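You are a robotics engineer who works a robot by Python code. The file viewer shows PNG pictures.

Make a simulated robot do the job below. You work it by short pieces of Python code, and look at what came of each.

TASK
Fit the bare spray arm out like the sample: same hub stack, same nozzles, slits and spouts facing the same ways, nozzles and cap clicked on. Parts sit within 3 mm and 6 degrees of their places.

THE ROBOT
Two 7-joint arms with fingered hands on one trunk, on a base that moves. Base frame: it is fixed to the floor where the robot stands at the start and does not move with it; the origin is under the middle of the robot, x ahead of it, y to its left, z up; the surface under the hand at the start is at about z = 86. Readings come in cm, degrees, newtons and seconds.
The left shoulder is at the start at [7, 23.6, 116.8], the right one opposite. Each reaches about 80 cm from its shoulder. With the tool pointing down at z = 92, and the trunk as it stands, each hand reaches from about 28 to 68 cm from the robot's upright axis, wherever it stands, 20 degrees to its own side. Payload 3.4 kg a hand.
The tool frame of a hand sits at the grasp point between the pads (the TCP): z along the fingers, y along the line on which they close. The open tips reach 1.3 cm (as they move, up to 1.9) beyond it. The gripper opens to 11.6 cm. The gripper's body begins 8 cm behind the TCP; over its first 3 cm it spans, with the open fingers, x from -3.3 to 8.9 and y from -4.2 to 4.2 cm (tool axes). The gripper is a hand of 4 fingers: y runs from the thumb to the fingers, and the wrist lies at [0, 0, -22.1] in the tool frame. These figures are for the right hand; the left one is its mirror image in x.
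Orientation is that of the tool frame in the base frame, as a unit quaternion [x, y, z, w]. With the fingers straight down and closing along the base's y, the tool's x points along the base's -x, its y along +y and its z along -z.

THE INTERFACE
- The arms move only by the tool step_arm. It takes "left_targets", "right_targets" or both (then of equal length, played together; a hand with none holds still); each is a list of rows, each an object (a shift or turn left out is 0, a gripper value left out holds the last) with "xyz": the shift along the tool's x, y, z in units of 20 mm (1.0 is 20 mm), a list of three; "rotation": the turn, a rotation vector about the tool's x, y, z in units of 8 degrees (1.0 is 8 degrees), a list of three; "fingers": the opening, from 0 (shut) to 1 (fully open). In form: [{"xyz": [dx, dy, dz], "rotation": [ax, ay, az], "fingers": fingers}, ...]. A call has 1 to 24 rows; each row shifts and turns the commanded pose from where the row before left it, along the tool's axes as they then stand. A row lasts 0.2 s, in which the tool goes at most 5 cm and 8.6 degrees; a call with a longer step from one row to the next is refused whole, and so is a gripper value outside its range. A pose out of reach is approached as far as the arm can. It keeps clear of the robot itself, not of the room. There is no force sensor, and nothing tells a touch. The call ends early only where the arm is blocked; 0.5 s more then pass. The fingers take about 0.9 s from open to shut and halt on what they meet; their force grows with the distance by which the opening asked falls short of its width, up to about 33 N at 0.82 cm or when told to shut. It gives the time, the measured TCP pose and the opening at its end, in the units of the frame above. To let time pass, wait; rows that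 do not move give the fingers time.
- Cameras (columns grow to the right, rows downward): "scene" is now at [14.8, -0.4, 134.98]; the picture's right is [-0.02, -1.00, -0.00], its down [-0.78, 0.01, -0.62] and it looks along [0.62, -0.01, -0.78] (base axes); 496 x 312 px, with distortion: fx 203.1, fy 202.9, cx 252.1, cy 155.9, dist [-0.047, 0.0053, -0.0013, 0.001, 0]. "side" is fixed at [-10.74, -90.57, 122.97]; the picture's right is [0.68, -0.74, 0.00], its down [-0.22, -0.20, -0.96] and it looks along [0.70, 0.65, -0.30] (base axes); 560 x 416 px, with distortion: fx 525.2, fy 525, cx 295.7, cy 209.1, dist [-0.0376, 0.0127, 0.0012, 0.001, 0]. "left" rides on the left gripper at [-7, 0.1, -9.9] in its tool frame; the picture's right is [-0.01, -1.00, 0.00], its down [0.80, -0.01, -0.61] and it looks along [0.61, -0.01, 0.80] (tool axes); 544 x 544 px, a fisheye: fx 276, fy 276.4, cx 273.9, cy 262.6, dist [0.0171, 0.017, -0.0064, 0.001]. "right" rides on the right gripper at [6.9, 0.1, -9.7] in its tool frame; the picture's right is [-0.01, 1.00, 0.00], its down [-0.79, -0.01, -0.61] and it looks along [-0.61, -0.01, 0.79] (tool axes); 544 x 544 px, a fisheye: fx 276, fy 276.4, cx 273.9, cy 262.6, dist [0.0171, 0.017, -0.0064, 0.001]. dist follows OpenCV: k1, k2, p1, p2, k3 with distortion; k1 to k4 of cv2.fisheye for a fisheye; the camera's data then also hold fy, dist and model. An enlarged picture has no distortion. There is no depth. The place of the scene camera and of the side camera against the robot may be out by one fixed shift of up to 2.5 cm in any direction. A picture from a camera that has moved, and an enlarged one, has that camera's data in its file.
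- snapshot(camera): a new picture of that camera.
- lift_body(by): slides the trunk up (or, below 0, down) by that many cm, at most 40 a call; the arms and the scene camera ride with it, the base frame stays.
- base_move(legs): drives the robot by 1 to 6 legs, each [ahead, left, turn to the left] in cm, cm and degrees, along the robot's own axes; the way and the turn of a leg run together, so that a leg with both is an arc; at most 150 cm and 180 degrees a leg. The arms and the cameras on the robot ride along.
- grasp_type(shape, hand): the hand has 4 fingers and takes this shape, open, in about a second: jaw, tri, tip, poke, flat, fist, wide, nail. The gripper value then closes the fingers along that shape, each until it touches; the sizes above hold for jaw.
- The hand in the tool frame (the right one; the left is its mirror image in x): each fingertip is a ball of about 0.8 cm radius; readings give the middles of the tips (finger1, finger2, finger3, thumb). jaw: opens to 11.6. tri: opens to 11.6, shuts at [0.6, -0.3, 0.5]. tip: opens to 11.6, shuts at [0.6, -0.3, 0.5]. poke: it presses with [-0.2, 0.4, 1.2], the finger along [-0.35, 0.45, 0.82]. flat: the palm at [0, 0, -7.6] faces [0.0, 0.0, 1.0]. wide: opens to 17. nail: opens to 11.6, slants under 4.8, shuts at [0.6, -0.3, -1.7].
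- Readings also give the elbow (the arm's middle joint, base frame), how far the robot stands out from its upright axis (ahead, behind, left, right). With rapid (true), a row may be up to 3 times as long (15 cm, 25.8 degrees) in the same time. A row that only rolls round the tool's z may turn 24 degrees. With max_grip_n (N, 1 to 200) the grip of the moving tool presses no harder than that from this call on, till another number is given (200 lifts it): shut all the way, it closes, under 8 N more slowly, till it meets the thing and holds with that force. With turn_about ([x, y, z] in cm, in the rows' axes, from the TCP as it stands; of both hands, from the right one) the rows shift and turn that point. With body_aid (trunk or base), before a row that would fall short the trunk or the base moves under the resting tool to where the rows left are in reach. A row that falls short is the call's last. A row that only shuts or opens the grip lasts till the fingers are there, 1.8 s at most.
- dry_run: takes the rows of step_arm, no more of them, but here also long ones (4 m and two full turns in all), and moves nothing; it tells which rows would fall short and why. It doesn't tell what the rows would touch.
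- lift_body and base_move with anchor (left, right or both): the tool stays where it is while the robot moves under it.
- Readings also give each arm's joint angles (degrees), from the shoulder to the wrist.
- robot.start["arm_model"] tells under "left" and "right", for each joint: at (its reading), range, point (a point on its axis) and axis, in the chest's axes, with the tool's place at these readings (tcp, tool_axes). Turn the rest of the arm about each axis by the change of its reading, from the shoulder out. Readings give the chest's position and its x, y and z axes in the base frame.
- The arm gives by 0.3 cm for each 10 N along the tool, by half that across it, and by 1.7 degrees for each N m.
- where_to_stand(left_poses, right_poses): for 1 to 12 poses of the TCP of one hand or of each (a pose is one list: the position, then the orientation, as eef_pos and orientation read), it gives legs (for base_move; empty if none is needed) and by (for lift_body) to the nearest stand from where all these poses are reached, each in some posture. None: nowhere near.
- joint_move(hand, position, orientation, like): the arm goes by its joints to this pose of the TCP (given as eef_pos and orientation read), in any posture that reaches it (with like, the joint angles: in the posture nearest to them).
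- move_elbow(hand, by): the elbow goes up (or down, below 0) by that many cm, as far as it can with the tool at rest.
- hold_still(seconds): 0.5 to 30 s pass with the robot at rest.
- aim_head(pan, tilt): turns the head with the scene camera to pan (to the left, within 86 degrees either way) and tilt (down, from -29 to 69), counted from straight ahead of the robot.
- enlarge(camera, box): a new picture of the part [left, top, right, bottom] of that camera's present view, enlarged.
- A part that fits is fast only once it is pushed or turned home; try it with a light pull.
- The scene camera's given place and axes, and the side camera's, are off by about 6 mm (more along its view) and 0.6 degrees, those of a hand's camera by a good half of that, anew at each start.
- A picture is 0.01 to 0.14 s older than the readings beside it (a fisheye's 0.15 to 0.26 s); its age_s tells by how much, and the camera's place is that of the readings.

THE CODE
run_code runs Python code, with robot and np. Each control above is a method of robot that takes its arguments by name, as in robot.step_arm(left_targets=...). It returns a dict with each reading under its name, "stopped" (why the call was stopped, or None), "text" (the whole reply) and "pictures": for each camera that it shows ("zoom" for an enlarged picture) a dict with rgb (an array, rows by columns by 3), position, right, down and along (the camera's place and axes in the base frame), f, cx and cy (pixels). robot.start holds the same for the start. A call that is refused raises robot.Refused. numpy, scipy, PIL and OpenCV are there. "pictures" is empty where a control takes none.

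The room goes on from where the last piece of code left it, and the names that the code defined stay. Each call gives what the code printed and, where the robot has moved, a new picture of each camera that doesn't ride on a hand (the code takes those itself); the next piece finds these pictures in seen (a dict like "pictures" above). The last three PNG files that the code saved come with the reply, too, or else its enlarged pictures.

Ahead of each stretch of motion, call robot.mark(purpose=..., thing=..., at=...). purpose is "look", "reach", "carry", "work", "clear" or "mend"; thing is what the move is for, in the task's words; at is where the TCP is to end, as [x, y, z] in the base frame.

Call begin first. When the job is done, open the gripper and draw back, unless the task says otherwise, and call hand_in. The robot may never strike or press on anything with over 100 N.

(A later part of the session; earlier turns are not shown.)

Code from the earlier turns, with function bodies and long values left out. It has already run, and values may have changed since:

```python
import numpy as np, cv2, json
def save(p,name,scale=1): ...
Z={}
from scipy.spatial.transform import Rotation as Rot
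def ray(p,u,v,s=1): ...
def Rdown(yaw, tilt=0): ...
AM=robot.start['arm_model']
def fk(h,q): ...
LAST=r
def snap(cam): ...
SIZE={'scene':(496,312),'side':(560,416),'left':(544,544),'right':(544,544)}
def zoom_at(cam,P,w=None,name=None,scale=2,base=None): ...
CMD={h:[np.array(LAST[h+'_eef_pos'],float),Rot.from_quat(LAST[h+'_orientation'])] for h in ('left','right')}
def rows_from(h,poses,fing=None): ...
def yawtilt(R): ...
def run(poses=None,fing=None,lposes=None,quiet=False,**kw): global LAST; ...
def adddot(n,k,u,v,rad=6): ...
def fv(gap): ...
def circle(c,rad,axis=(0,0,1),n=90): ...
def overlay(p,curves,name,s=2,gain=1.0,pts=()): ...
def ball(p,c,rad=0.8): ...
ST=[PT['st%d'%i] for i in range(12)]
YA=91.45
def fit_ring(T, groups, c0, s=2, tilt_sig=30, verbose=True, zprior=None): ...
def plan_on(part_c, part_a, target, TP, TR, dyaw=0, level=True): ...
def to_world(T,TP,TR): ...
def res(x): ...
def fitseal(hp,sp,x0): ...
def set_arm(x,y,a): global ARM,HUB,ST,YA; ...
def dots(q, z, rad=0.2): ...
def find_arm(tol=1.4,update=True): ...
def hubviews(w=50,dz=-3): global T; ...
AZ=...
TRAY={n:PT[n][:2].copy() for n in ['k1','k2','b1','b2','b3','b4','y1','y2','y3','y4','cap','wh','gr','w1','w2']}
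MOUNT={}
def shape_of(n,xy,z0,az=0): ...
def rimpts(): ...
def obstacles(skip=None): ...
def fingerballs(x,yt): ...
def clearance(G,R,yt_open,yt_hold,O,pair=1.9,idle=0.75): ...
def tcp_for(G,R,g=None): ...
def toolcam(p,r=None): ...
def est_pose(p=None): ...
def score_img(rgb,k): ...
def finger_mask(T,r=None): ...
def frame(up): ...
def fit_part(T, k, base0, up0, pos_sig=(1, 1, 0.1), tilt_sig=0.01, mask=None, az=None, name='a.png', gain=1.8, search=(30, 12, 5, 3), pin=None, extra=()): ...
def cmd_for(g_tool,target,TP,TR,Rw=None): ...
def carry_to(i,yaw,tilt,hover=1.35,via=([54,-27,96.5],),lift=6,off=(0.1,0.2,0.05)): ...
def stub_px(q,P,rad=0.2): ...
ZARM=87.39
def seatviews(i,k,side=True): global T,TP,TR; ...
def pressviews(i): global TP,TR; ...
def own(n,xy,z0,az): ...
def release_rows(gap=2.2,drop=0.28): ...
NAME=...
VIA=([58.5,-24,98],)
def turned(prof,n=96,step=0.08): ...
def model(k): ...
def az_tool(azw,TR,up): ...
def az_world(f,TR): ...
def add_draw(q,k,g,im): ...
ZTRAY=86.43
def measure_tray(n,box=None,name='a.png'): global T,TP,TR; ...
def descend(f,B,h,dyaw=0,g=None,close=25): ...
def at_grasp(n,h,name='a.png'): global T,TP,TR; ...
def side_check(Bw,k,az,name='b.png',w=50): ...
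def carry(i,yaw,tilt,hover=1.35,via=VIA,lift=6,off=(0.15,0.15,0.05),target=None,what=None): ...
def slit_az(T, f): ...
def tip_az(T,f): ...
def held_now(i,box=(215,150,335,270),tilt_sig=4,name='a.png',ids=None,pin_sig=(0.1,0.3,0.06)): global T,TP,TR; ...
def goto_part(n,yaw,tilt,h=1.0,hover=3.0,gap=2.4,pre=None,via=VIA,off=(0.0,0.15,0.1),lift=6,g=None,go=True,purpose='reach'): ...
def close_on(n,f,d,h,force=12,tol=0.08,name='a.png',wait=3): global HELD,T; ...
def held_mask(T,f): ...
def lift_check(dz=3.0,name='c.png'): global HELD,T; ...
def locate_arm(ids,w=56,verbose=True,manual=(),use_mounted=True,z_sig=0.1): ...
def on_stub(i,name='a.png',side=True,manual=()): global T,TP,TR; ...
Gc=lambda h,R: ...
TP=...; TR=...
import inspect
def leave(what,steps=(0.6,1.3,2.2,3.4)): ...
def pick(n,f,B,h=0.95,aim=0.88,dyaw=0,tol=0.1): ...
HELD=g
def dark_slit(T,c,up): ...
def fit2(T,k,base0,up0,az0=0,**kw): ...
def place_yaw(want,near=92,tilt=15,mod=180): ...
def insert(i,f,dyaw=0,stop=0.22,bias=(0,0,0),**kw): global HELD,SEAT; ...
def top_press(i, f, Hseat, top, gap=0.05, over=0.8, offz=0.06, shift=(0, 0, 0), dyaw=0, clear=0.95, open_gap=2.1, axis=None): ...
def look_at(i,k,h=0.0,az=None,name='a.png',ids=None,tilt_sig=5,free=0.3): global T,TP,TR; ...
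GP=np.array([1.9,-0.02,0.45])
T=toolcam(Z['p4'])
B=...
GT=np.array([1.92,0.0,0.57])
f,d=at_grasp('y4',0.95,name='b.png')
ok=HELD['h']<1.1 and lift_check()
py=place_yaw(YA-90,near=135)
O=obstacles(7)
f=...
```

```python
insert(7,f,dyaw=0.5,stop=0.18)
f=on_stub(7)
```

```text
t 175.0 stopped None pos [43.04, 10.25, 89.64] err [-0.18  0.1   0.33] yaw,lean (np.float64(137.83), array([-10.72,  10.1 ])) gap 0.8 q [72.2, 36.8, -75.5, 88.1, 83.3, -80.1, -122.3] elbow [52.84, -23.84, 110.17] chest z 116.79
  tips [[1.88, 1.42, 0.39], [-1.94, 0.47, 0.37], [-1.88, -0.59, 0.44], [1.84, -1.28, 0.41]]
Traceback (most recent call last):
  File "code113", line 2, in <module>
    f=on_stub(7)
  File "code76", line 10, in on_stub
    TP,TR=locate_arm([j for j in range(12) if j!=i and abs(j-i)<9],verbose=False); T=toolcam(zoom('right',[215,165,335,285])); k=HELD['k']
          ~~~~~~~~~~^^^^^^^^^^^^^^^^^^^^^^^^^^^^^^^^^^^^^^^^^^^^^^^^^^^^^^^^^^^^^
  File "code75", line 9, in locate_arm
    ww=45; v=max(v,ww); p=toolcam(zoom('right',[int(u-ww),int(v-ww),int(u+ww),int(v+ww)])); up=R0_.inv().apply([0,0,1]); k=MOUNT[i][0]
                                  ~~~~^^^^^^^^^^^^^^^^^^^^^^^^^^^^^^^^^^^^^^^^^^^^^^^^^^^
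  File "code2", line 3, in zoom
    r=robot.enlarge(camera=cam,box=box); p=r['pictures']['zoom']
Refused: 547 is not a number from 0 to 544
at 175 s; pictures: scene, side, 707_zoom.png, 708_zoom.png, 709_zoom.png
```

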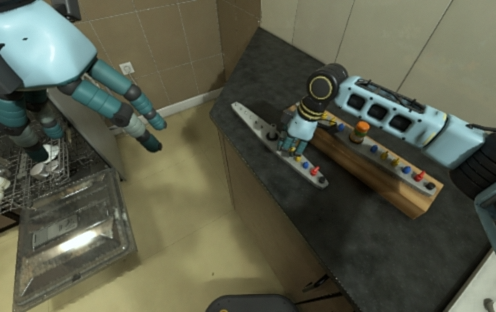

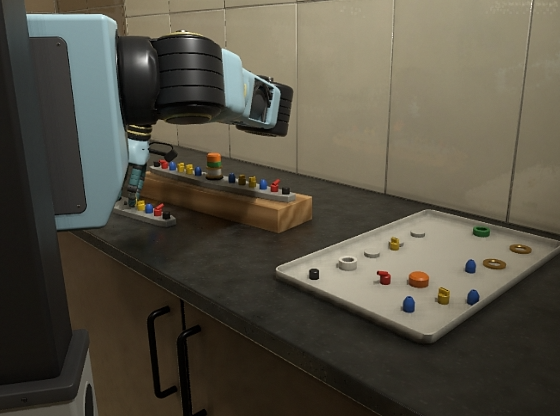

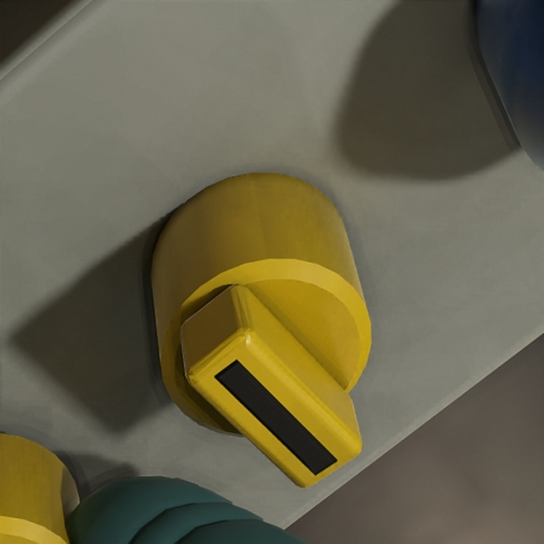

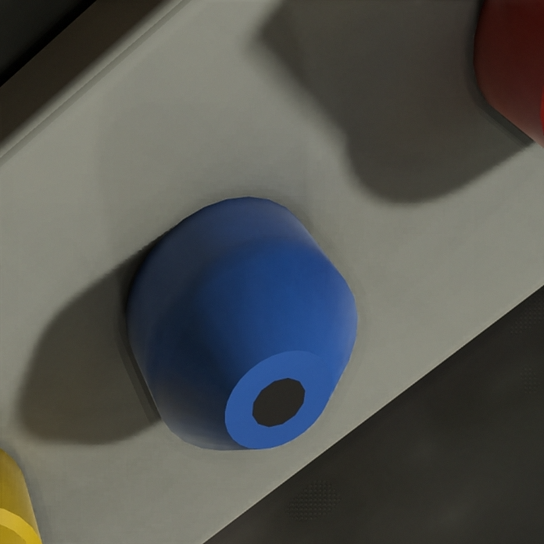

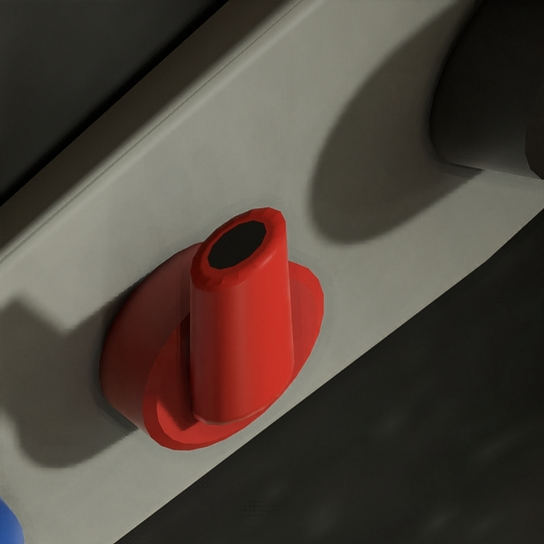

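```python
def zoom(cam,box,name=None,scale=2):
    W,H=SIZE[cam]; l,t,r_,b_=box; dx=max(0,-l)-max(0,r_-W); dy=max(0,-t)-max(0,b_-H)
    r=robot.enlarge(camera=cam,box=[int(l+dx),int(t+dy),int(r_+dx),int(b_+dy)]); p=r['pictures']['zoom']
    if name: save(p,name,scale)
    return p
f=on_stub(7)
```

```text
y base [1.996 0.031 1.34 ] shift [-0.141 -0.     0.026] tilt [-0.076  4.534] az -134.6 n 99 med|e| 0.18
base - seat [-0.019  0.002  0.487] lean [ 2.419 -3.811] az -177.3  want 2.3 pinch h 0.77 TP-CMD [-0.057  0.072  0.372]
at 175 s; pictures: a.png, b.png
```

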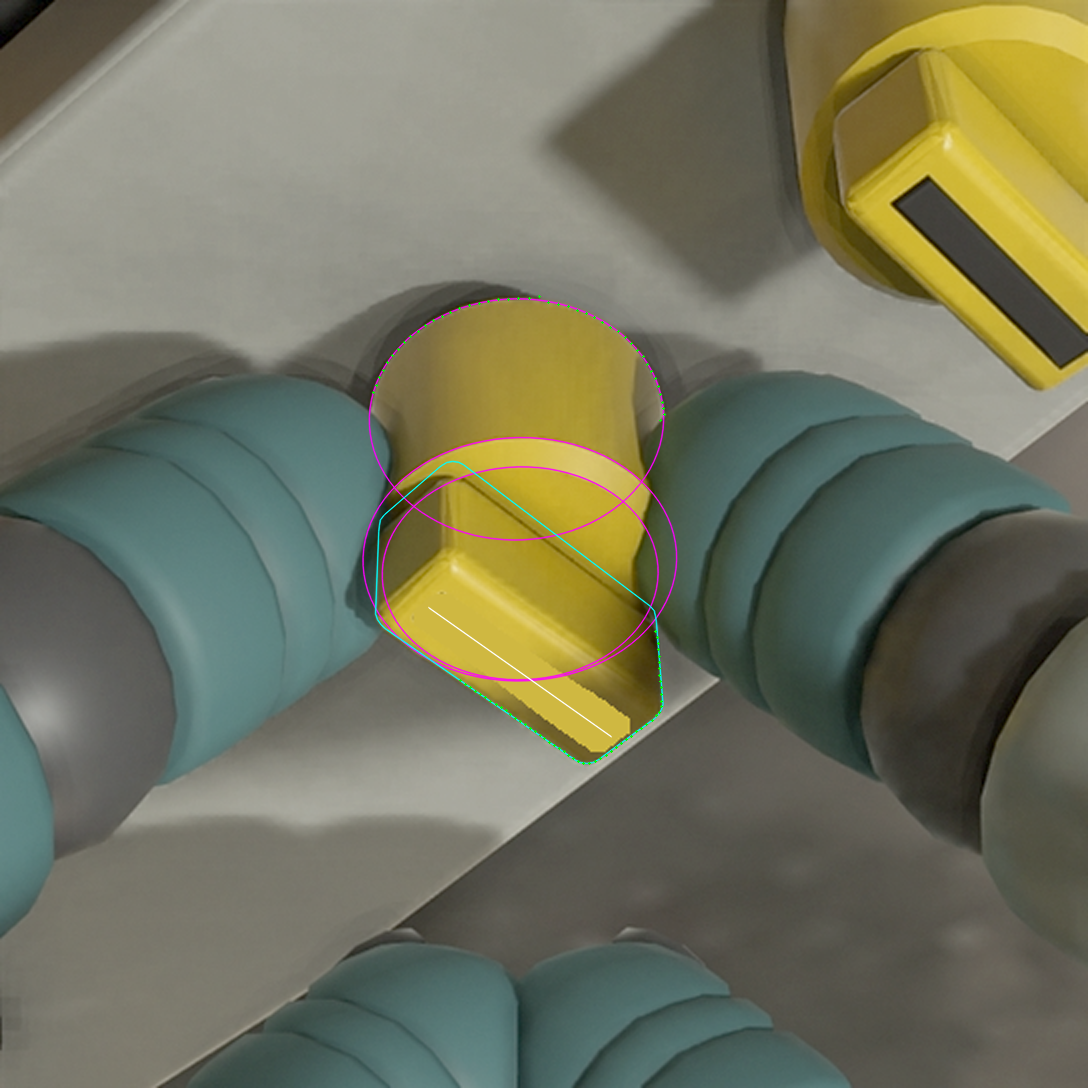

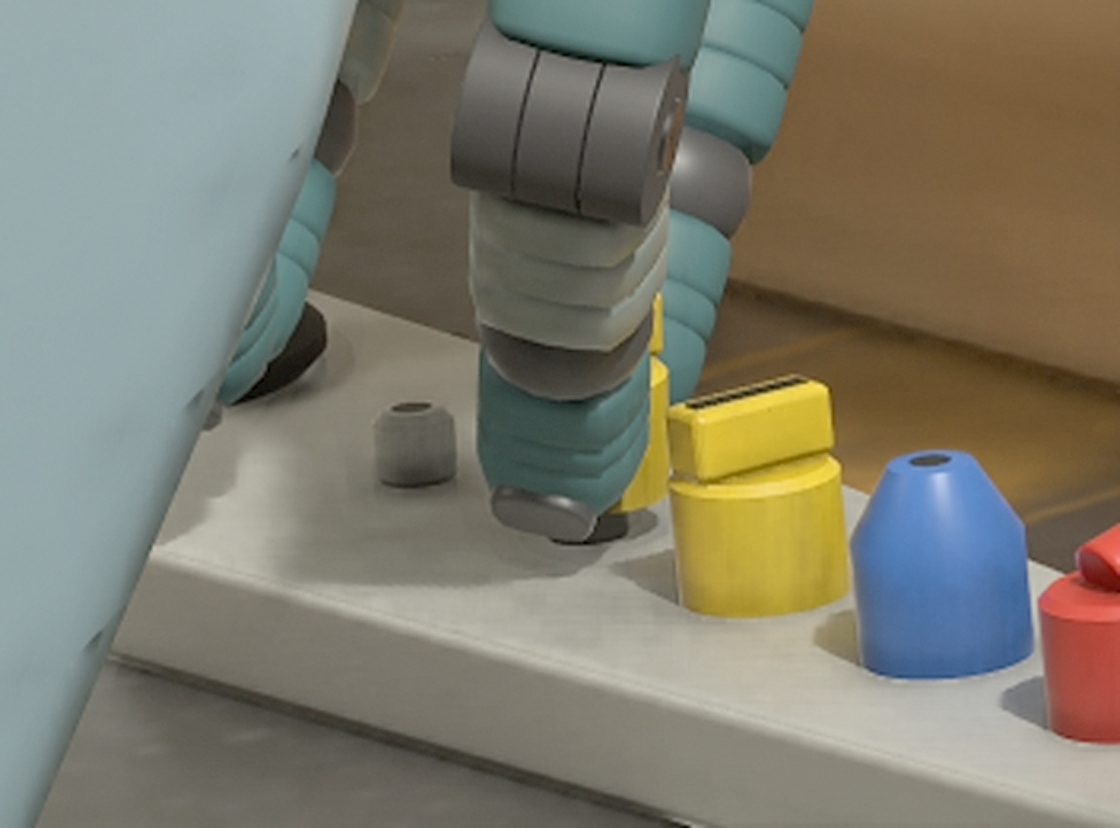

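```python
def to_straddle(i,yaw,H=3.4,tilt=4,gap=0.55,open_gap=2.05,offz=0.07,tilt0=15):
    c,Rc=CMD['right']; off=TP-c; load=off[2]-offz; off[2]=offz; G0=c+Rc.apply(GP)+[0,0,load]; G1=np.array([*ST[i][:2],ZARM+H])-off
    y0=yawtilt(Rc)[0]; y0+=360*round((yaw-y0)/360); R1=Rdown(yaw,tilt); n=max(4,int(np.ceil(np.degrees((Rc.inv()*R1).magnitude())/8.2)))
    rows=[(c+[0,0,0.6*load],Rc),(c+[0,0,load+0.05],Rc),(c+[0,0,load+0.6],Rc),(c+[0,0,load+1.2],Rc)]; F=[fv(open_gap)]*4
    for k,s in enumerate(np.linspace(0,1,n+1)[1:]):
        R=Rdown(y0+(yaw-y0)*s,tilt0+(tilt-tilt0)*s); G=G0*(1-s)+G1*s; G[2]=min(G1[2],G0[2]+1.2+0.5*(k+1)); rows.append((G-R.apply(GP),R)); F.append(fv(gap) if k>=2 else None)
    r=robot.dry_run(right_targets=rows_from('right',rows))
    if 'every row' not in r['text']: print(r['text']); return False
    robot.mark(purpose='work',thing=NAME[HELD['k']]+', pressed home on its shoulders',at=[float(x) for x in rows[-1][0]-[0,0,H-1.6]])
    run(rows,F,max_grip_n=200); return True
if to_straddle(7,YA+90):
    f=look_at(7,'y',h=0.45); Z['d8']=zoom_at('side',ST[7]+[0,0,.5],50); overlay(Z['d8'],[],'b.png',gain=1.6)
```

```text
t 177.5 stopped None pos [42.41, 9.17, 91.35] err [-0.12  0.2   0.05] yaw,lean (np.float64(-177.6), array([-3.88, -0.54])) gap 0.48 q [78.9, 29.9, -80.3, 84.3, 83.7, -92.1, -162.2] elbow [51.52, -20.38, 112.62] chest z 116.78
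  tips [[1.9, 0.96, 0.52], [-1.98, 0.93, 0.49], [-1.88, -1.04, 0.43], [1.91, -1.01, 0.49]]
no slit seen
y base [ 2.121 -0.073  3.468] shift [-0.026  0.014 -0.147] tilt [1.681 1.034] az 9.9 n 90 med|e| 0.13
base - seat [-0.026  0.013  0.303] lean [ 1.072 -1.656] az 11.2 slit az 7.6 want 2.3 | GP-axis [-0.039 -0.018  3.329] TP-CMD [-0.098  0.089 -0.003]
at 177 s; pictures: scene, side, a.png, b.png
```

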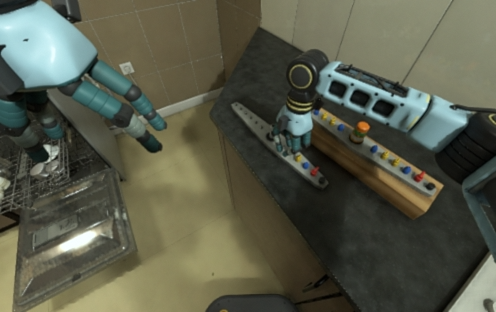

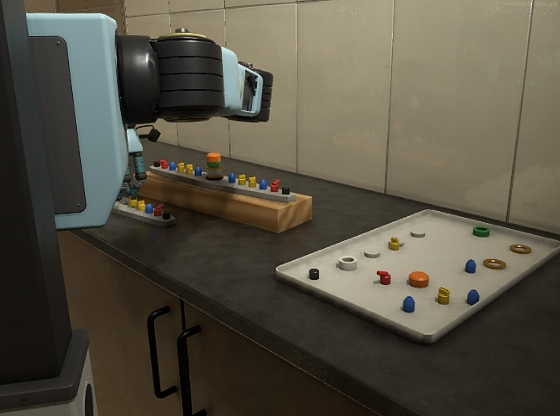

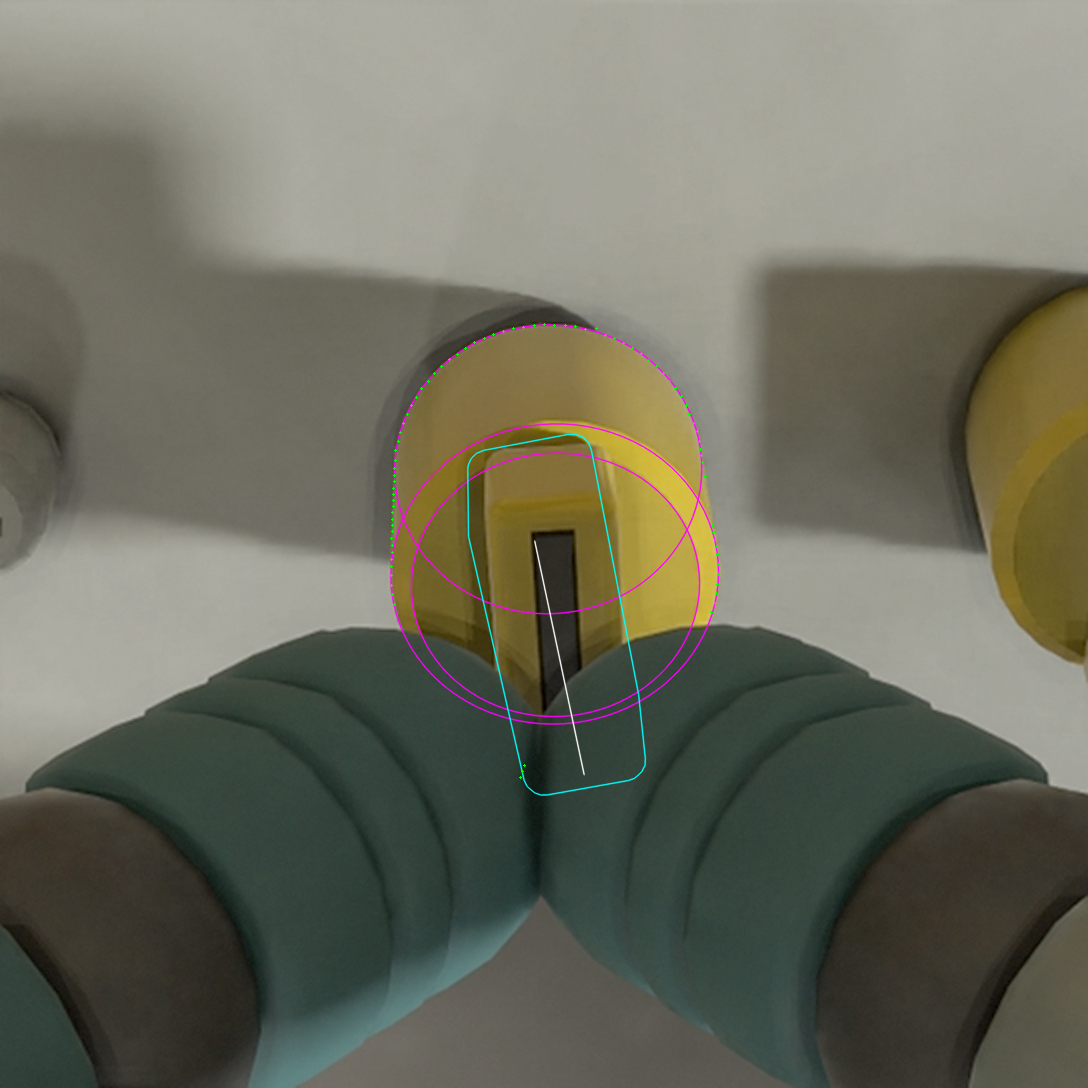

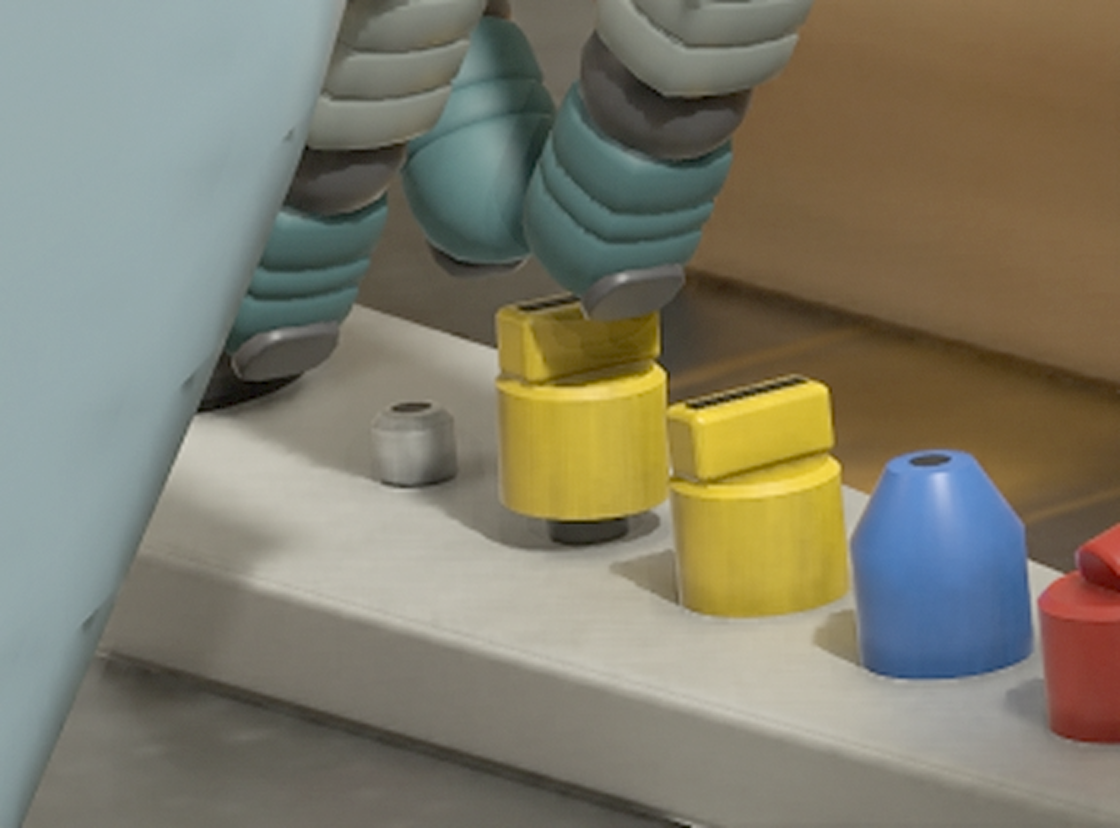

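```python
p=snap('right'); print({k:v for k,v in p.items() if k!='rgb'})
f=look_at(7,'y',h=0.4)
```

```text
{'position': array([ 49.91,   9.35, 100.66]), 'right': array([ 0.035, -0.999,  0.006]), 'down': array([-0.751, -0.023,  0.66 ]), 'along': array([-0.659, -0.028, -0.751]), 'f': 276.0, 'cx': 273.9, 'cy': 262.6, 'fy': 276.4, 'dist': array([ 0.017,  0.017, -0.006,  0.001]), 'model': 'fisheye', 'age_s': 0.225}
no slit seen
y base [ 2.136 -0.068  3.415] shift [-0.007  0.009 -0.045] tilt [1.629 1.521] az 7.6 n 89 med|e| 0.15
base - seat [-0.007  0.009  0.355] lean [ 1.557 -1.593] az 8.9 slit az 6.1 want 2.3 | GP-axis [-0.039 -0.018  3.33 ] TP-CMD [-0.098  0.089 -0.003]
at 177 s; pictures: a.png
```

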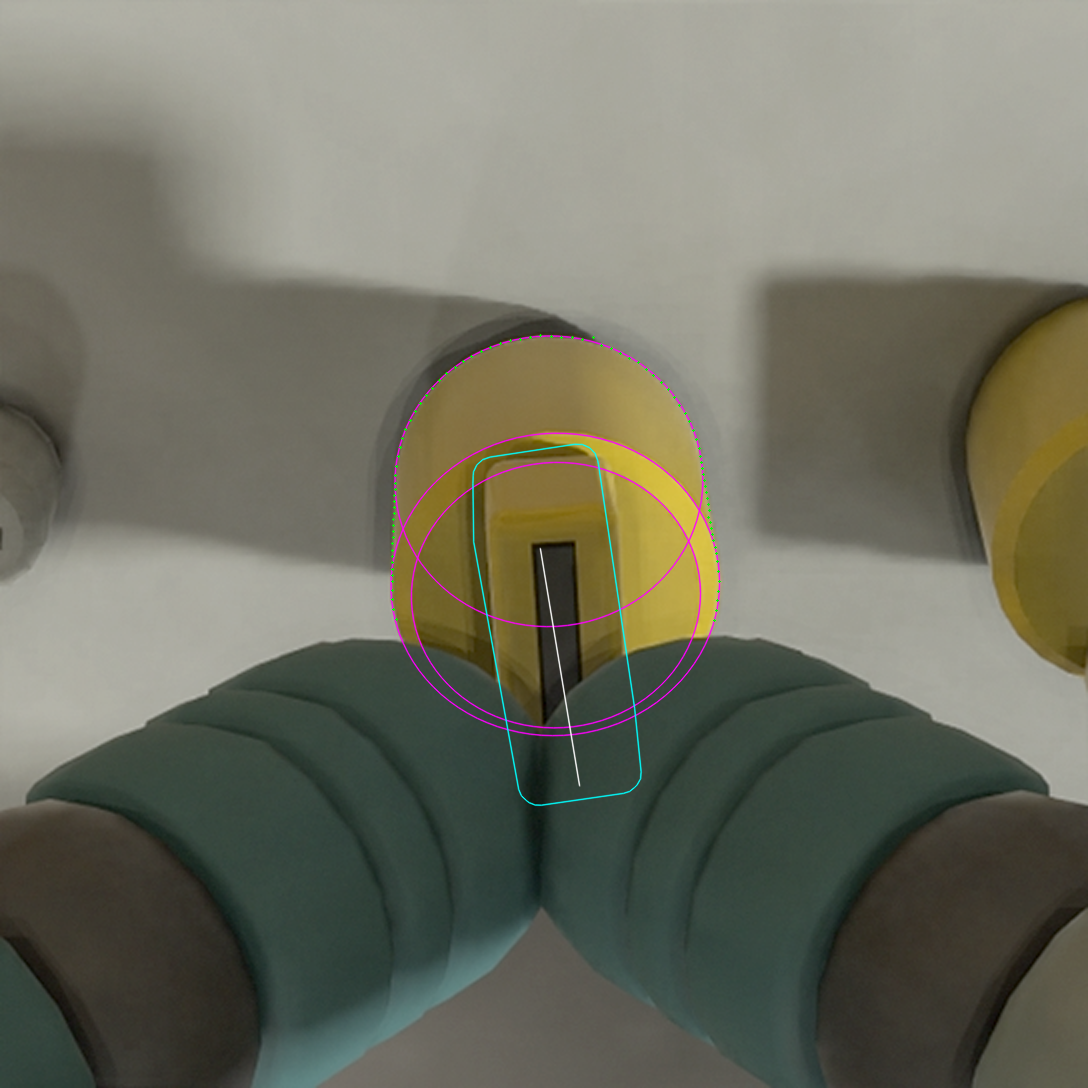

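```python
r=robot.snapshot(camera='right'); print(r['text'])
q=zoom_at('scene',ST[7]+[0,0,2.5],50); overlay(q,[],'a.png',gain=1.8)
```

```text
taken
at 177 s; pictures: a.png
```

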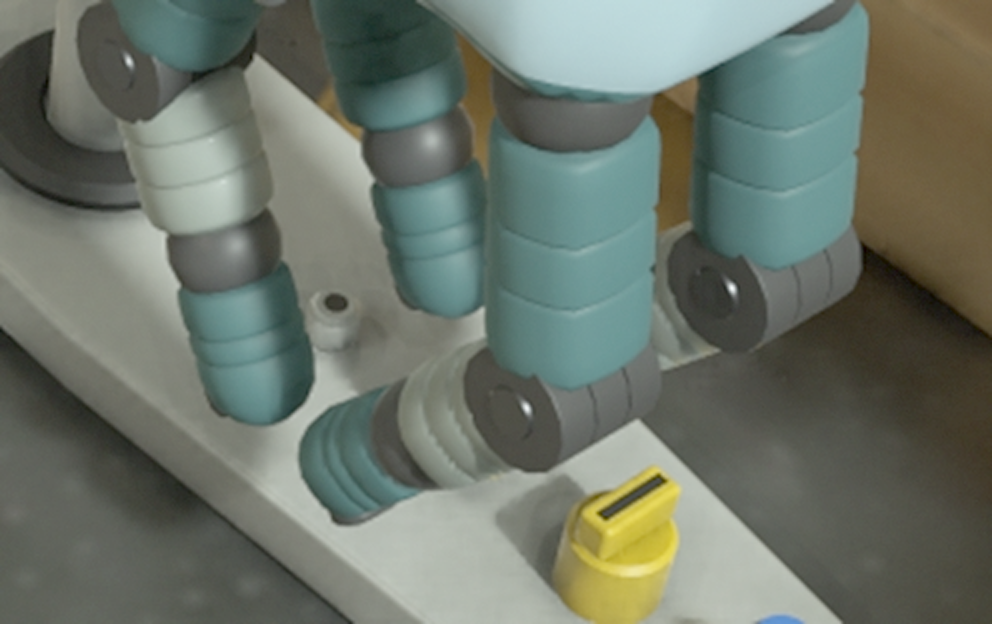

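```python
def plane_pt(T,u,v,c,up):
    o,d=ray(T,(u+.5)/2-.5,(v+.5)/2-.5); return o+d*((c-o)@up)/(d@up)
c_=f['b']+2.02*f['up']
for a,b_ in (((532,545),(541,720)),((574,542),(582,680))):
    d=TR.apply(plane_pt(T,*a,c_,f['up'])-plane_pt(T,*b_,c_,f['up'])); print('slit edge az',np.degrees(np.arctan2(d[1],d[0])))
def straddle_press(i,bias=(0,0),Hf=0.72,dyaw=0):
    c,Rc=CMD['right']; G=TP+TR.apply(GP); dxy=np.r_[ST[i][:2]-G[:2]+np.array(bias),0]; dz=G[2]-ZARM-Hf; n=int(np.ceil(dz/0.36)); rows=[]
    for k,z in enumerate(np.linspace(0,dz,n+1)[1:]):
        s=min(1,(k+1)/2); R=Rot.from_euler('z',s*dyaw,degrees=True)*Rc; rows.append((c+s*dxy-[0,0,z]+Rc.apply(GP)-R.apply(GP),R))
    run(rows)
def seated(i,k,az=None):
    global T
    pressviews(i); T=toolcam(Z['p4']); up=TR.inv().apply([0,0,1]); b0=TR.inv().apply(np.array([*ST[i][:2],ZARM])-TP)
    f=fit2(T,k,b0,up,az_tool(YA-90 if az is None else az,TR,up),pos_sig=(1,1,1),tilt_sig=5,mask=finger_mask(T),name='a.png',pin=(b0+0.42*up,0.42,(0.04,0.04,0.3)),search=(12,6,3))
    print('base - seat',TP+TR.apply(f['b'])-[*ST[i][:2],ZARM],'lean',np.degrees(TR.apply(f['up'])[:2]),'az',round(az_world(f,TR),1),'want',round(YA-90,1)); return f
straddle_press(7,bias=(0.02,-0.04),Hf=0.8,dyaw=-0.7)
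f=seated(7,'y')
```

```text
slit edge az 2.8373080496043803
slit edge az 3.7369268542836904
t 179.6 stopped None pos [42.29, 9.04, 89.36] err [-0.3   0.07  0.59] yaw,lean (np.float64(-178.39), array([-3.67,  0.06])) gap 0.69 q [76.9, 29.8, -81.0, 83.8, 81.8, -89.7, -161.7] elbow [51.54, -20.31, 111.49] chest z 117.01
  tips [[1.92, 1.29, 0.56], [-1.92, 1.09, 0.59], [-1.92, -1.11, 0.48], [1.75, -1.19, 0.51]]
no slit seen
[-0.091  0.049  1.426] TP-CMD [-0.21   0.146  0.613]
y base [2.069 0.031 1.912] shift [-0.115 -0.023  0.043] tilt [-0.481 -0.137] az 2.5 n 98 med|e| 0.31
base - seat [-0.013  0.005 -0.044] lean [-0.149  0.477] az 4.0 want 2.3
at 180 s; pictures: scene, side, b.png, a.png
```

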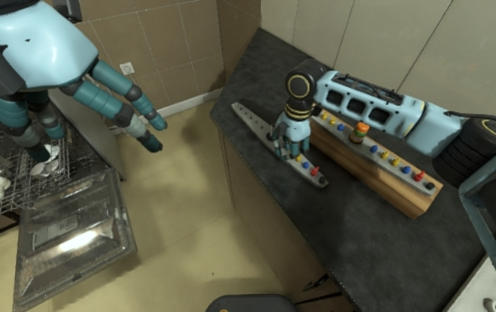

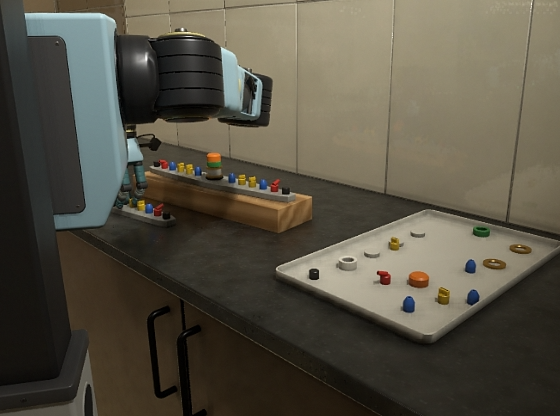

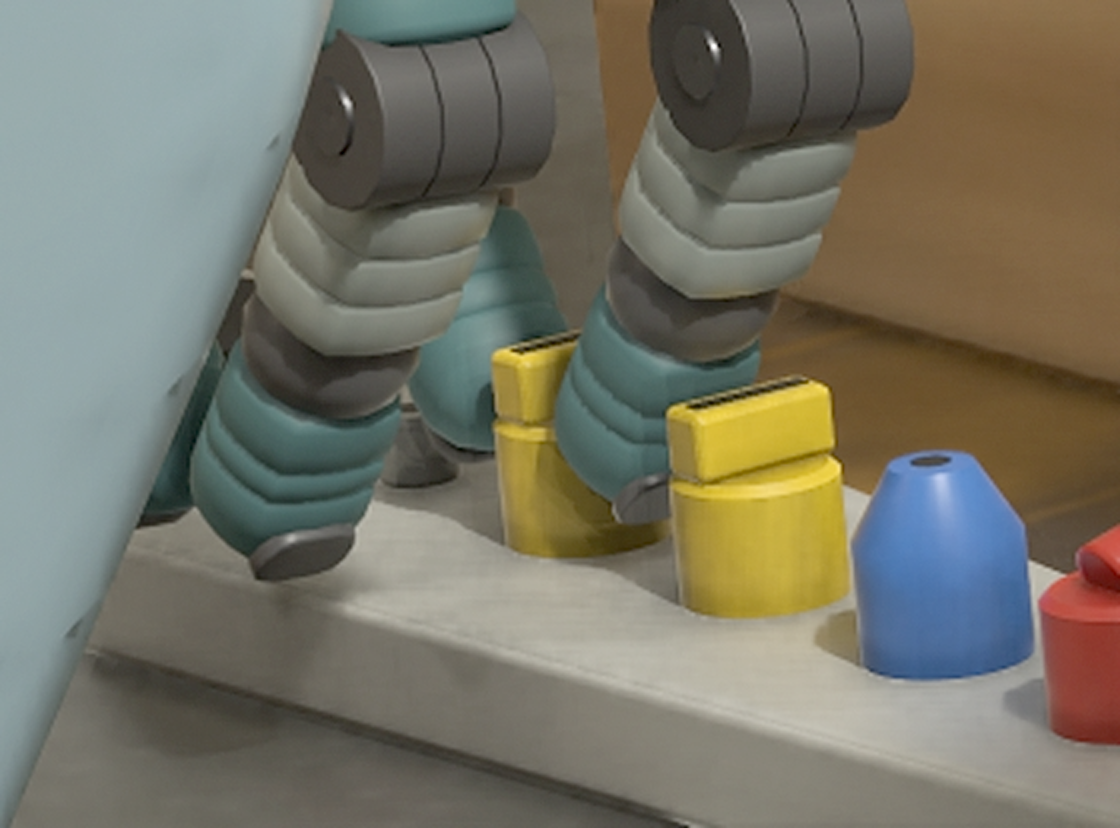

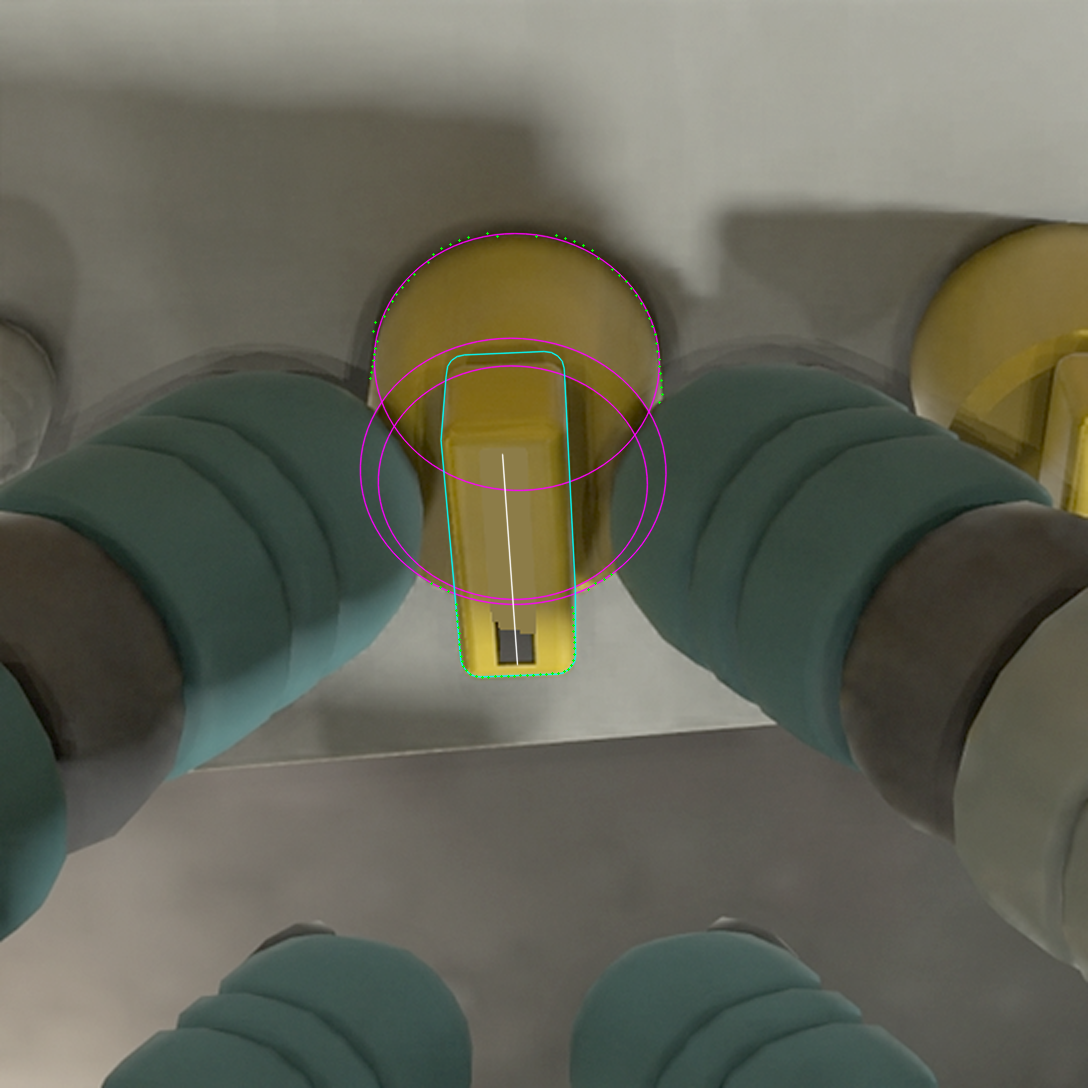

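```python
MOUNT[7]='y4'; del TRAY['y4']
def post_obst(O):
    return O
for i in (6,5):
    O=obstacles(i)
    for t in (10,15,20):
        print(i,t,[(py,)+clearance([*ST[i][:2],ZARM+1.2],Rdown(py,t),1.85,1.45,O,idle=0.55) for py in (-60,-45,-30,0,30,40,50,60,75,92,110,125,135,145)])
for n in ('b3','b1','b2'):
    O=obstacles(n); print(n,[(py,)+clearance([*TRAY[n],ZTRAY+0.85],Rdown(py,15),1.95,1.45,O,idle=0.55) for py in (-30,-15,0,15,30,45,60,75,90,105)])
```

```text
6 10 [(-60, -0.26, 'y4'), (-45, 0.07, 'y4'), (-30, 0.11, 'post'), (0, -1.03, 'post'), (30, -0.8, 'post'), (40, -1.29, 'post'), (50, -1.17, 'post'), (60, -0.66, 'post'), (75, -0.27, 'post'), (92, 0.04, 'post'), (110, -0.28, 'post'), (125, -0.68, 'post'), (135, -1.19, 'post'), (145, -1.29, 'post')]
6 15 [(-60, -0.28, 'y4'), (-45, 0.07, 'y4'), (-30, -0.23, 'post'), (0, -1.0, 'post'), (30, -0.82, 'post'), (40, -1.06, 'post'), (50, -0.92, 'post'), (60, -0.51, 'post'), (75, -0.2, 'post'), (92, 0.11, 'post'), (110, -0.21, 'post'), (125, -0.52, 'post'), (135, -0.94, 'post'), (145, -1.05, 'post')]
6 20 [(-60, -0.18, 'y4'), (-45, 0.09, 'y4'), (-30, -0.56, 'post'), (0, -0.8, 'post'), (30, -0.77, 'post'), (40, -0.89, 'post'), (50, -0.65, 'post'), (60, -0.37, 'post'), (75, -0.1, 'post'), (92, 0.2, 'post'), (110, -0.11, 'post'), (125, -0.37, 'post'), (135, -0.67, 'post'), (145, -0.88, 'post')]
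5 10 [(-60, -0.54, 'post'), (-45, -1.19, 'post'), (-30, -1.04, 'post'), (0, -0.9, 'post'), (30, -0.25, 'post'), (40, 0.56, 'post'), (50, 0.82, 'st4'), (60, 0.62, 'st4'), (75, 0.34, 'st4'), (92, 0.46, 'st4'), (110, 0.35, 'st4'), (125, 0.63, 'st4'), (135, 0.83, 'st4'), (145, 0.52, 'post')]
5 15 [(-60, -0.43, 'post'), (-45, -0.94, 'post'), (-30, -1.02, 'post'), (0, -0.68, 'post'), (30, -0.6, 'post'), (40, 0.22, 'post'), (50, 1.02, 'st4'), (60, 0.81, 'st4'), (75, 0.58, 'st4'), (92, 0.73, 'st4'), (110, 0.58, 'st4'), (125, 0.82, 'st4'), (135, 1.02, 'post'), (145, 0.19, 'post')]
5 20 [(-60, -0.32, 'post'), (-45, -0.67, 'post'), (-30, -0.8, 'post'), (0, -0.41, 'post'), (30, -0.94, 'post'), (40, -0.1, 'post'), (50, 0.75, 'post'), (60, 1.02, 'st4'), (75, 0.85, 'st4'), (92, 0.97, 'st4'), (110, 0.85, 'st4'), (125, 1.03, 'st4'), (135, 0.71, 'post'), (145, -0.14, 'post')]
b3 [(-30, 0.43, 'w1'), (-15, 0.43, 'w1'), (0, 0.43, 'w1'), (15, 0.44, 'w1'), (30, 0.46, 'w1'), (45, 0.91, 'w1'), (60, 0.66, 'w1'), (75, 0.64, 'w1'), (90, 0.82, 'w1'), (105, 1.15, 'w1')]
b1 [(-30, 0.61, 'y1'), (-15, 0.58, 'y1'), (0, 0.2, 'y1'), (15, 0.35, 'y1'), (30, 0.72, 'y1'), (45, 1.43, 'rim'), (60, 1.12, 'rim'), (75, 1.0, 'rim'), (90, 1.06, 'rim'), (105, 0.95, 'rim')]
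b2 [(-30, -0.94, 'rim'), (-15, -0.79, 'rim'), (0, -0.79, 'rim'), (15, -0.82, 'rim'), (30, -1.01, 'rim'), (45, -0.94, 'rim'), (60, -0.9, 'rim'), (75, -0.52, 'rim'), (90, -0.67, 'y1'), (105, -0.99, 'y1')]
at 180 s; pictures: none, as the robot has not moved
```

```python
def leave_open(what,gap=1.1,back=(0,0)):
    c,Rc=CMD['right']; robot.mark(purpose='clear',thing=what,at=[float(x) for x in c+[0,0,4]])
    return ([(c+[back[0],back[1],z],Rc) for z in (0.35,0.7,1.4,2.5,3.9)],[fv(gap),None,None,None,None])
ok=goto_part('b3',48,20,h=0.95,gap=2.3,pre=leave_open('yellow slit nozzle'),lift=3,off=(0.05,0.05,0.1))
if ok:
    f,B=measure_tray('b3')
    Z['d8']=zoom_at('side',ST[8]+[0,0,.5],50); overlay(Z['d8'],[],'c.png',gain=1.6)
    find_arm()
```

```text
right hand would fall short: row 11, 12, 13 (row 11: joint 2 at its end (1 is at the shoulder); short by 3.1 cm and 6.0 degrees; another posture of the arm reaches the last pose; with body_aid the robot looks for a place from which the rows are in reach)
right fingertips at the last pose, as now bent (base frame): [[62.7, -57.9, 90.5], [65.2, -55.3, 91.8], [66.9, -56.8, 91.8], [64.6, -59.5, 90.5]]
at 180 s; pictures: scene, side
```

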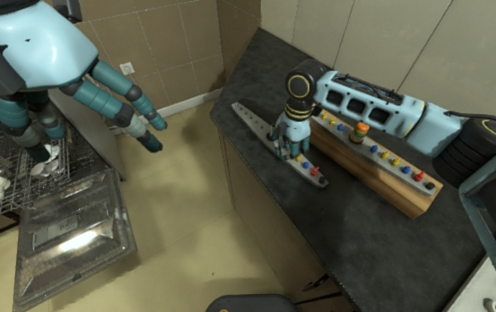

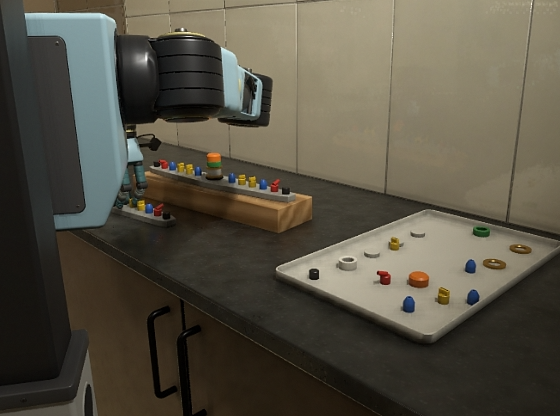

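```python
import io,contextlib
def try_part(n,yaw,tilt,h=0.95,hover=0.0,g=None):
    c,Rc=CMD['right']; pre=([(c+[0,0,3.9],Rc)],[None]); s=io.StringIO()
    with contextlib.redirect_stdout(s): ok=goto_part(n,yaw,tilt,h=h,hover=hover,pre=pre,lift=3,go=False,g=g)
    t=s.getvalue(); return 'ok' if ok else t[t.find('(row')+5:t.find('degrees')+7]
for n,tl in (('b3',20),('b3',15),('wh',10),('wh',0),('cap',10)):
    for yaw in (-45,-30,-15,0,15,30,60,90,135,170):
        print(n,tl,yaw,try_part(n,yaw,tl))
```

```text
b3 20 -45 14: joint 2 at its end (1 is at the shoulder); short by 3.3 cm and 10.0 degrees
b3 20 -30 13: joint 2 at its end (1 is at the shoulder); short by 5.0 cm and 15.0 degrees
b3 20 -15 12: joint 2 at its end (1 is at the shoulder); short by 4.6 cm and 13.0 degrees
b3 20 0 11: joint 2 at its end (1 is at the shoulder); short by 3.6 cm and 9.0 degrees
b3 20 15 10: joint 2 at its end (1 is at the shoulder); short by 1.6 cm and 4.0 degrees
b3 20 30 19: joint 2 at its end (1 is at the shoulder); short by 2.4 cm and 5.0 degrees
b3 20 60 ok
b3 20 90 19: joint 2, 7 at its end (1 is at the shoulder); short by 3.3 cm and 4.0 degrees
b3 20 135 12: joint 6, 7 at its end (1 is at the shoulder); short by 3.4 cm and 2.0 degrees
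b3 20 170 9: joint 7 at its end (1 is at the shoulder); short by 3.1 cm and 1.0 degrees
b3 15 -45 ok
b3 15 -30 14: joint 2 at its end (1 is at the shoulder); short by 5.3 cm and 16.0 degrees
b3 15 -15 12: joint 2 at its end (1 is at the shoulder); short by 0.4 cm and 1.0 degrees
b3 15 0 12: joint 2 at its end (1 is at the shoulder); short by 5.5 cm and 14.0 degrees
b3 15 15 11: joint 2 at its end (1 is at the shoulder); short by 4.2 cm and 10.0 degrees
b3 15 30 ok
b3 15 60 ok
b3 15 90 20: joint 2, 7 at its end (1 is at the shoulder); short by 1.9 cm and 0.0 degrees
b3 15 135 12: joint 6, 7 at its end (1 is at the shoulder); short by 2.4 cm and 1.0 degrees
b3 15 170 9: joint 7 at its end (1 is at the shoulder); short by 2.0 cm and 0.0 degrees
wh 10 -45 15: joint 4 at its end (1 is at the shoulder); short by 3.1 cm and 12.0 degrees
wh 10 -30 14: joint 4 at its end (1 is at the shoulder); short by 3.2 cm and 12.0 degrees
wh 10 -15 13: joint 4 at its end (1 is at the shoulder); short by 2.3 cm and 8.0 degrees
wh 10 0 13: joint 4 at its end (1 is at the shoulder); short by 4.8 cm and 16.0 degrees
wh 10 15 12: joint 2, 4 at its end (1 is at the shoulder); short by 3.3 cm and 10.0 degrees
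wh 10 30 21: joint 2, 4 at its end (1 is at the shoulder); short by 0.5 cm and 1.0 degrees
wh 10 60 18: joint 2 at its end (1 is at the shoulder); short by 2.6 cm and 6.0 degrees
wh 10 90 16: joint 2 at its end (1 is at the shoulder); short by 2.0 cm and 3.0 degrees
wh 10 135 15: joint 7 at its end (1 is at the shoulder); short by 3.7 cm and 3.0 degrees
wh 10 170 9: joint 7 at its end (1 is at the shoulder); short by 1.0 cm and 0.0 degrees
wh 0 -45 ok
wh 0 -30 ok
wh 0 -15 ok
wh 0 0 ok
wh 0 15 ok
wh 0 30 ok
wh 0 60 ok
wh 0 90 ok
wh 0 135 ok
wh 0 170 10: joint 7 at its end (1 is at the shoulder); short by 3.7 cm and 1.0 degrees
cap 10 -45 14: joint 2 at its end (1 is at the shoulder); short by 3.6 cm and 12.0 degrees
cap 10 -30 13: joint 2 at its end (1 is at the shoulder); short by 3.6 cm and 11.0 degrees
cap 10 -15 12: joint 2 at its end (1 is at the shoulder); short by 2.8 cm and 8.0 degrees
cap 10 0 11: joint 2 at its end (1 is at the shoulder); short by 1.8 cm and 5.0 degrees
cap 10 15 10: joint 2 at its end (1 is at the shoulder); short by 0.4 cm and 1.0 degrees
cap 10 30 19: joint 2 at its end (1 is at the shoulder); short by 2.2 cm and 5.0 degrees
cap 10 60 17: joint 2 at its end (1 is at the shoulder); short by 3.8 cm and 7.0 degrees
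cap 10 90 16: joint 2 at its end (1 is at the shoulder); short by 2.3 cm and 3.0 degrees
cap 10 135 13: joint 7 at its end (1 is at the shoulder); short by 4.3 cm and 3.0 degrees
cap 10 170 9: joint 7 at its end (1 is at the shoulder); short by 2.0 cm and 0.0 degrees
at 180 s; pictures: scene, side
```

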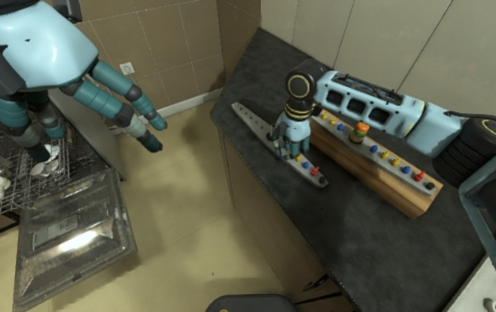

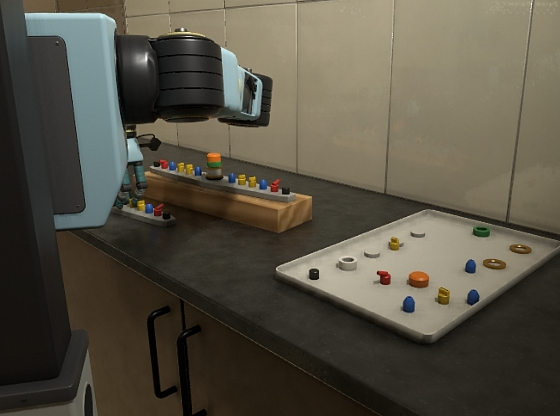

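```python
def sub24(al):
    return al if len(al)<=24 else [al[int(round(k))] for k in np.linspace(len(al)/24-1,len(al)-1,24)]
src=inspect.getsource(goto_part).replace("al[::-1][::int(np.ceil(len(al)/24))][::-1]","sub24(al)"); SRC={'goto_part':src}; exec(src)
src=inspect.getsource(carry).replace("pp[::-1][::int(np.ceil(len(pp)/24))][::-1]","sub24(pp)"); SRC['carry']=src; exec(src)
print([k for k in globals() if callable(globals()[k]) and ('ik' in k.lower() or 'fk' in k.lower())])
print(try_part('b3',60,20),try_part('b3',55,20),try_part('b3',65,20))
ok=goto_part('b3',60,20,h=0.95,gap=2.3,pre=leave_open('yellow slit nozzle'),lift=3,off=(0.05,0.05,0.1))
if ok:
    f,B=measure_tray('b3')
    Z['d8']=zoom_at('side',ST[8]+[0,0,.5],50); overlay(Z['d8'],[],'c.png',gain=1.6)
    find_arm()
```

```text
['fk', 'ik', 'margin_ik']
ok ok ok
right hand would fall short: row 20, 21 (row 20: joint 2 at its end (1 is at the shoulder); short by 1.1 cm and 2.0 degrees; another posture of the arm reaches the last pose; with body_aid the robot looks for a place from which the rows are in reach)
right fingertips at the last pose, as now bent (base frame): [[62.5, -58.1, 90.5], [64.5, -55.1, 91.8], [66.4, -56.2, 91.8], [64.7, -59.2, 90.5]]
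at 180 s; pictures: scene, side
```

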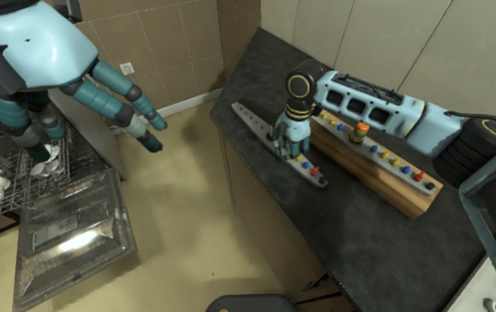

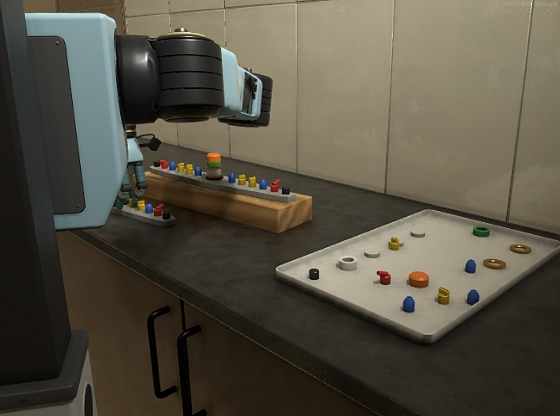

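```python
LO,HI=np.array(AM['right']['range']).T
def follow(poses,stand,q0):
    bx,by,hd,cz=stand; Rb=Rot.from_euler('z',hd,degrees=True).as_matrix(); q=np.array(q0,float); Q=[]; emax=0
    for P,Rm in poses:
        Pc=Rb.T@(np.array(P)-[bx,by,cz]); Rc=Rb.T@Rm.as_matrix()
        for it in range(4):
            p,R,pts=fk('right',q); e=np.r_[Pc-p,Rot.from_matrix(Rc@R.T).as_rotvec()*20]
            J=np.zeros((6,7))
            for j in range(7):
                dq=np.zeros(7); dq[j]=0.1; p2,R2,_=fk('right',q+dq); J[:,j]=np.r_[p2-p,Rot.from_matrix(R2@R.T).as_rotvec()*20]/0.1
            q=q+J.T@np.linalg.solve(J@J.T+1e-4*np.eye(6),e)
        emax=max(emax,np.linalg.norm(e)); Q.append(q.copy())
    return np.array(Q),emax
def lin(a,b,n=8):
    (p,y,t),(p2,y2,t2)=a,b; return [(np.array(p)*(1-s)+np.array(p2)*s,Rdown(y+(y2-y)*s,t+(t2-t)*s)) for s in np.linspace(0,1,n+1)[1:]]
def trip(n,yaw,tilt,stand,q0=None,start=None):
    q0=LAST['right_joint angles'] if q0 is None else q0
    R=Rdown(yaw,tilt); t=tcp_for([*TRAY[n],ZTRAY+0.9],R); s=start or (CMD['right'][0]+[0,0,6],182,4)
    mid=(VIA[0],(s[1]+yaw)/2,(s[2]+tilt)/2)
    pp=[(s[0],Rdown(s[1],s[2]))]*2+lin(s,mid,5)+lin(mid,(t+[0,1,6],yaw,tilt),7)+[(t,R)]
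    Q,e=follow(pp,stand,q0); return Q,e
for n,yaw,tl in (('y4',5,15),('b3',60,20)):
    Q,e=trip(n,yaw,tl,(5.06,-27.75,57.1,116.85)); print(n,Q[-1].round(),Q[-2].round(),round(e,2))
for cz in (116.85,122,127):
    for n,yaw,tl in (('b3',48,20),('w1',45,0),('wh',45,8),('w2',45,0),('gr',45,8),('cap',45,8)):
        Q,e=trip(n,yaw,tl,(5.06,-27.75,57.1,cz)); print(cz,n,'margins',np.minimum(Q-LO,HI-Q).min(0).round(),'q',Q[-1].round(),round(e,2))
```

```text
Traceback (most recent call last):
  File "code124", line 23, in <module>
    Q,e=trip(n,yaw,tl,(5.06,-27.75,57.1,116.85)); print(n,Q[-1].round(),Q[-2].round(),round(e,2))
        ~~~~^^^^^^^^^^^^^^^^^^^^^^^^^^^^^^^^^^^^
  File "code124", line 18, in trip
    R=Rdown(yaw,tilt); t=tcp_for([*TRAY[n],ZTRAY+0.9],R); s=start or (CMD['right'][0]+[0,0,6],182,4)
                                   ~~~~^^^
KeyError: 'y4'
at 180 s; pictures: none, as the robot has not moved
```

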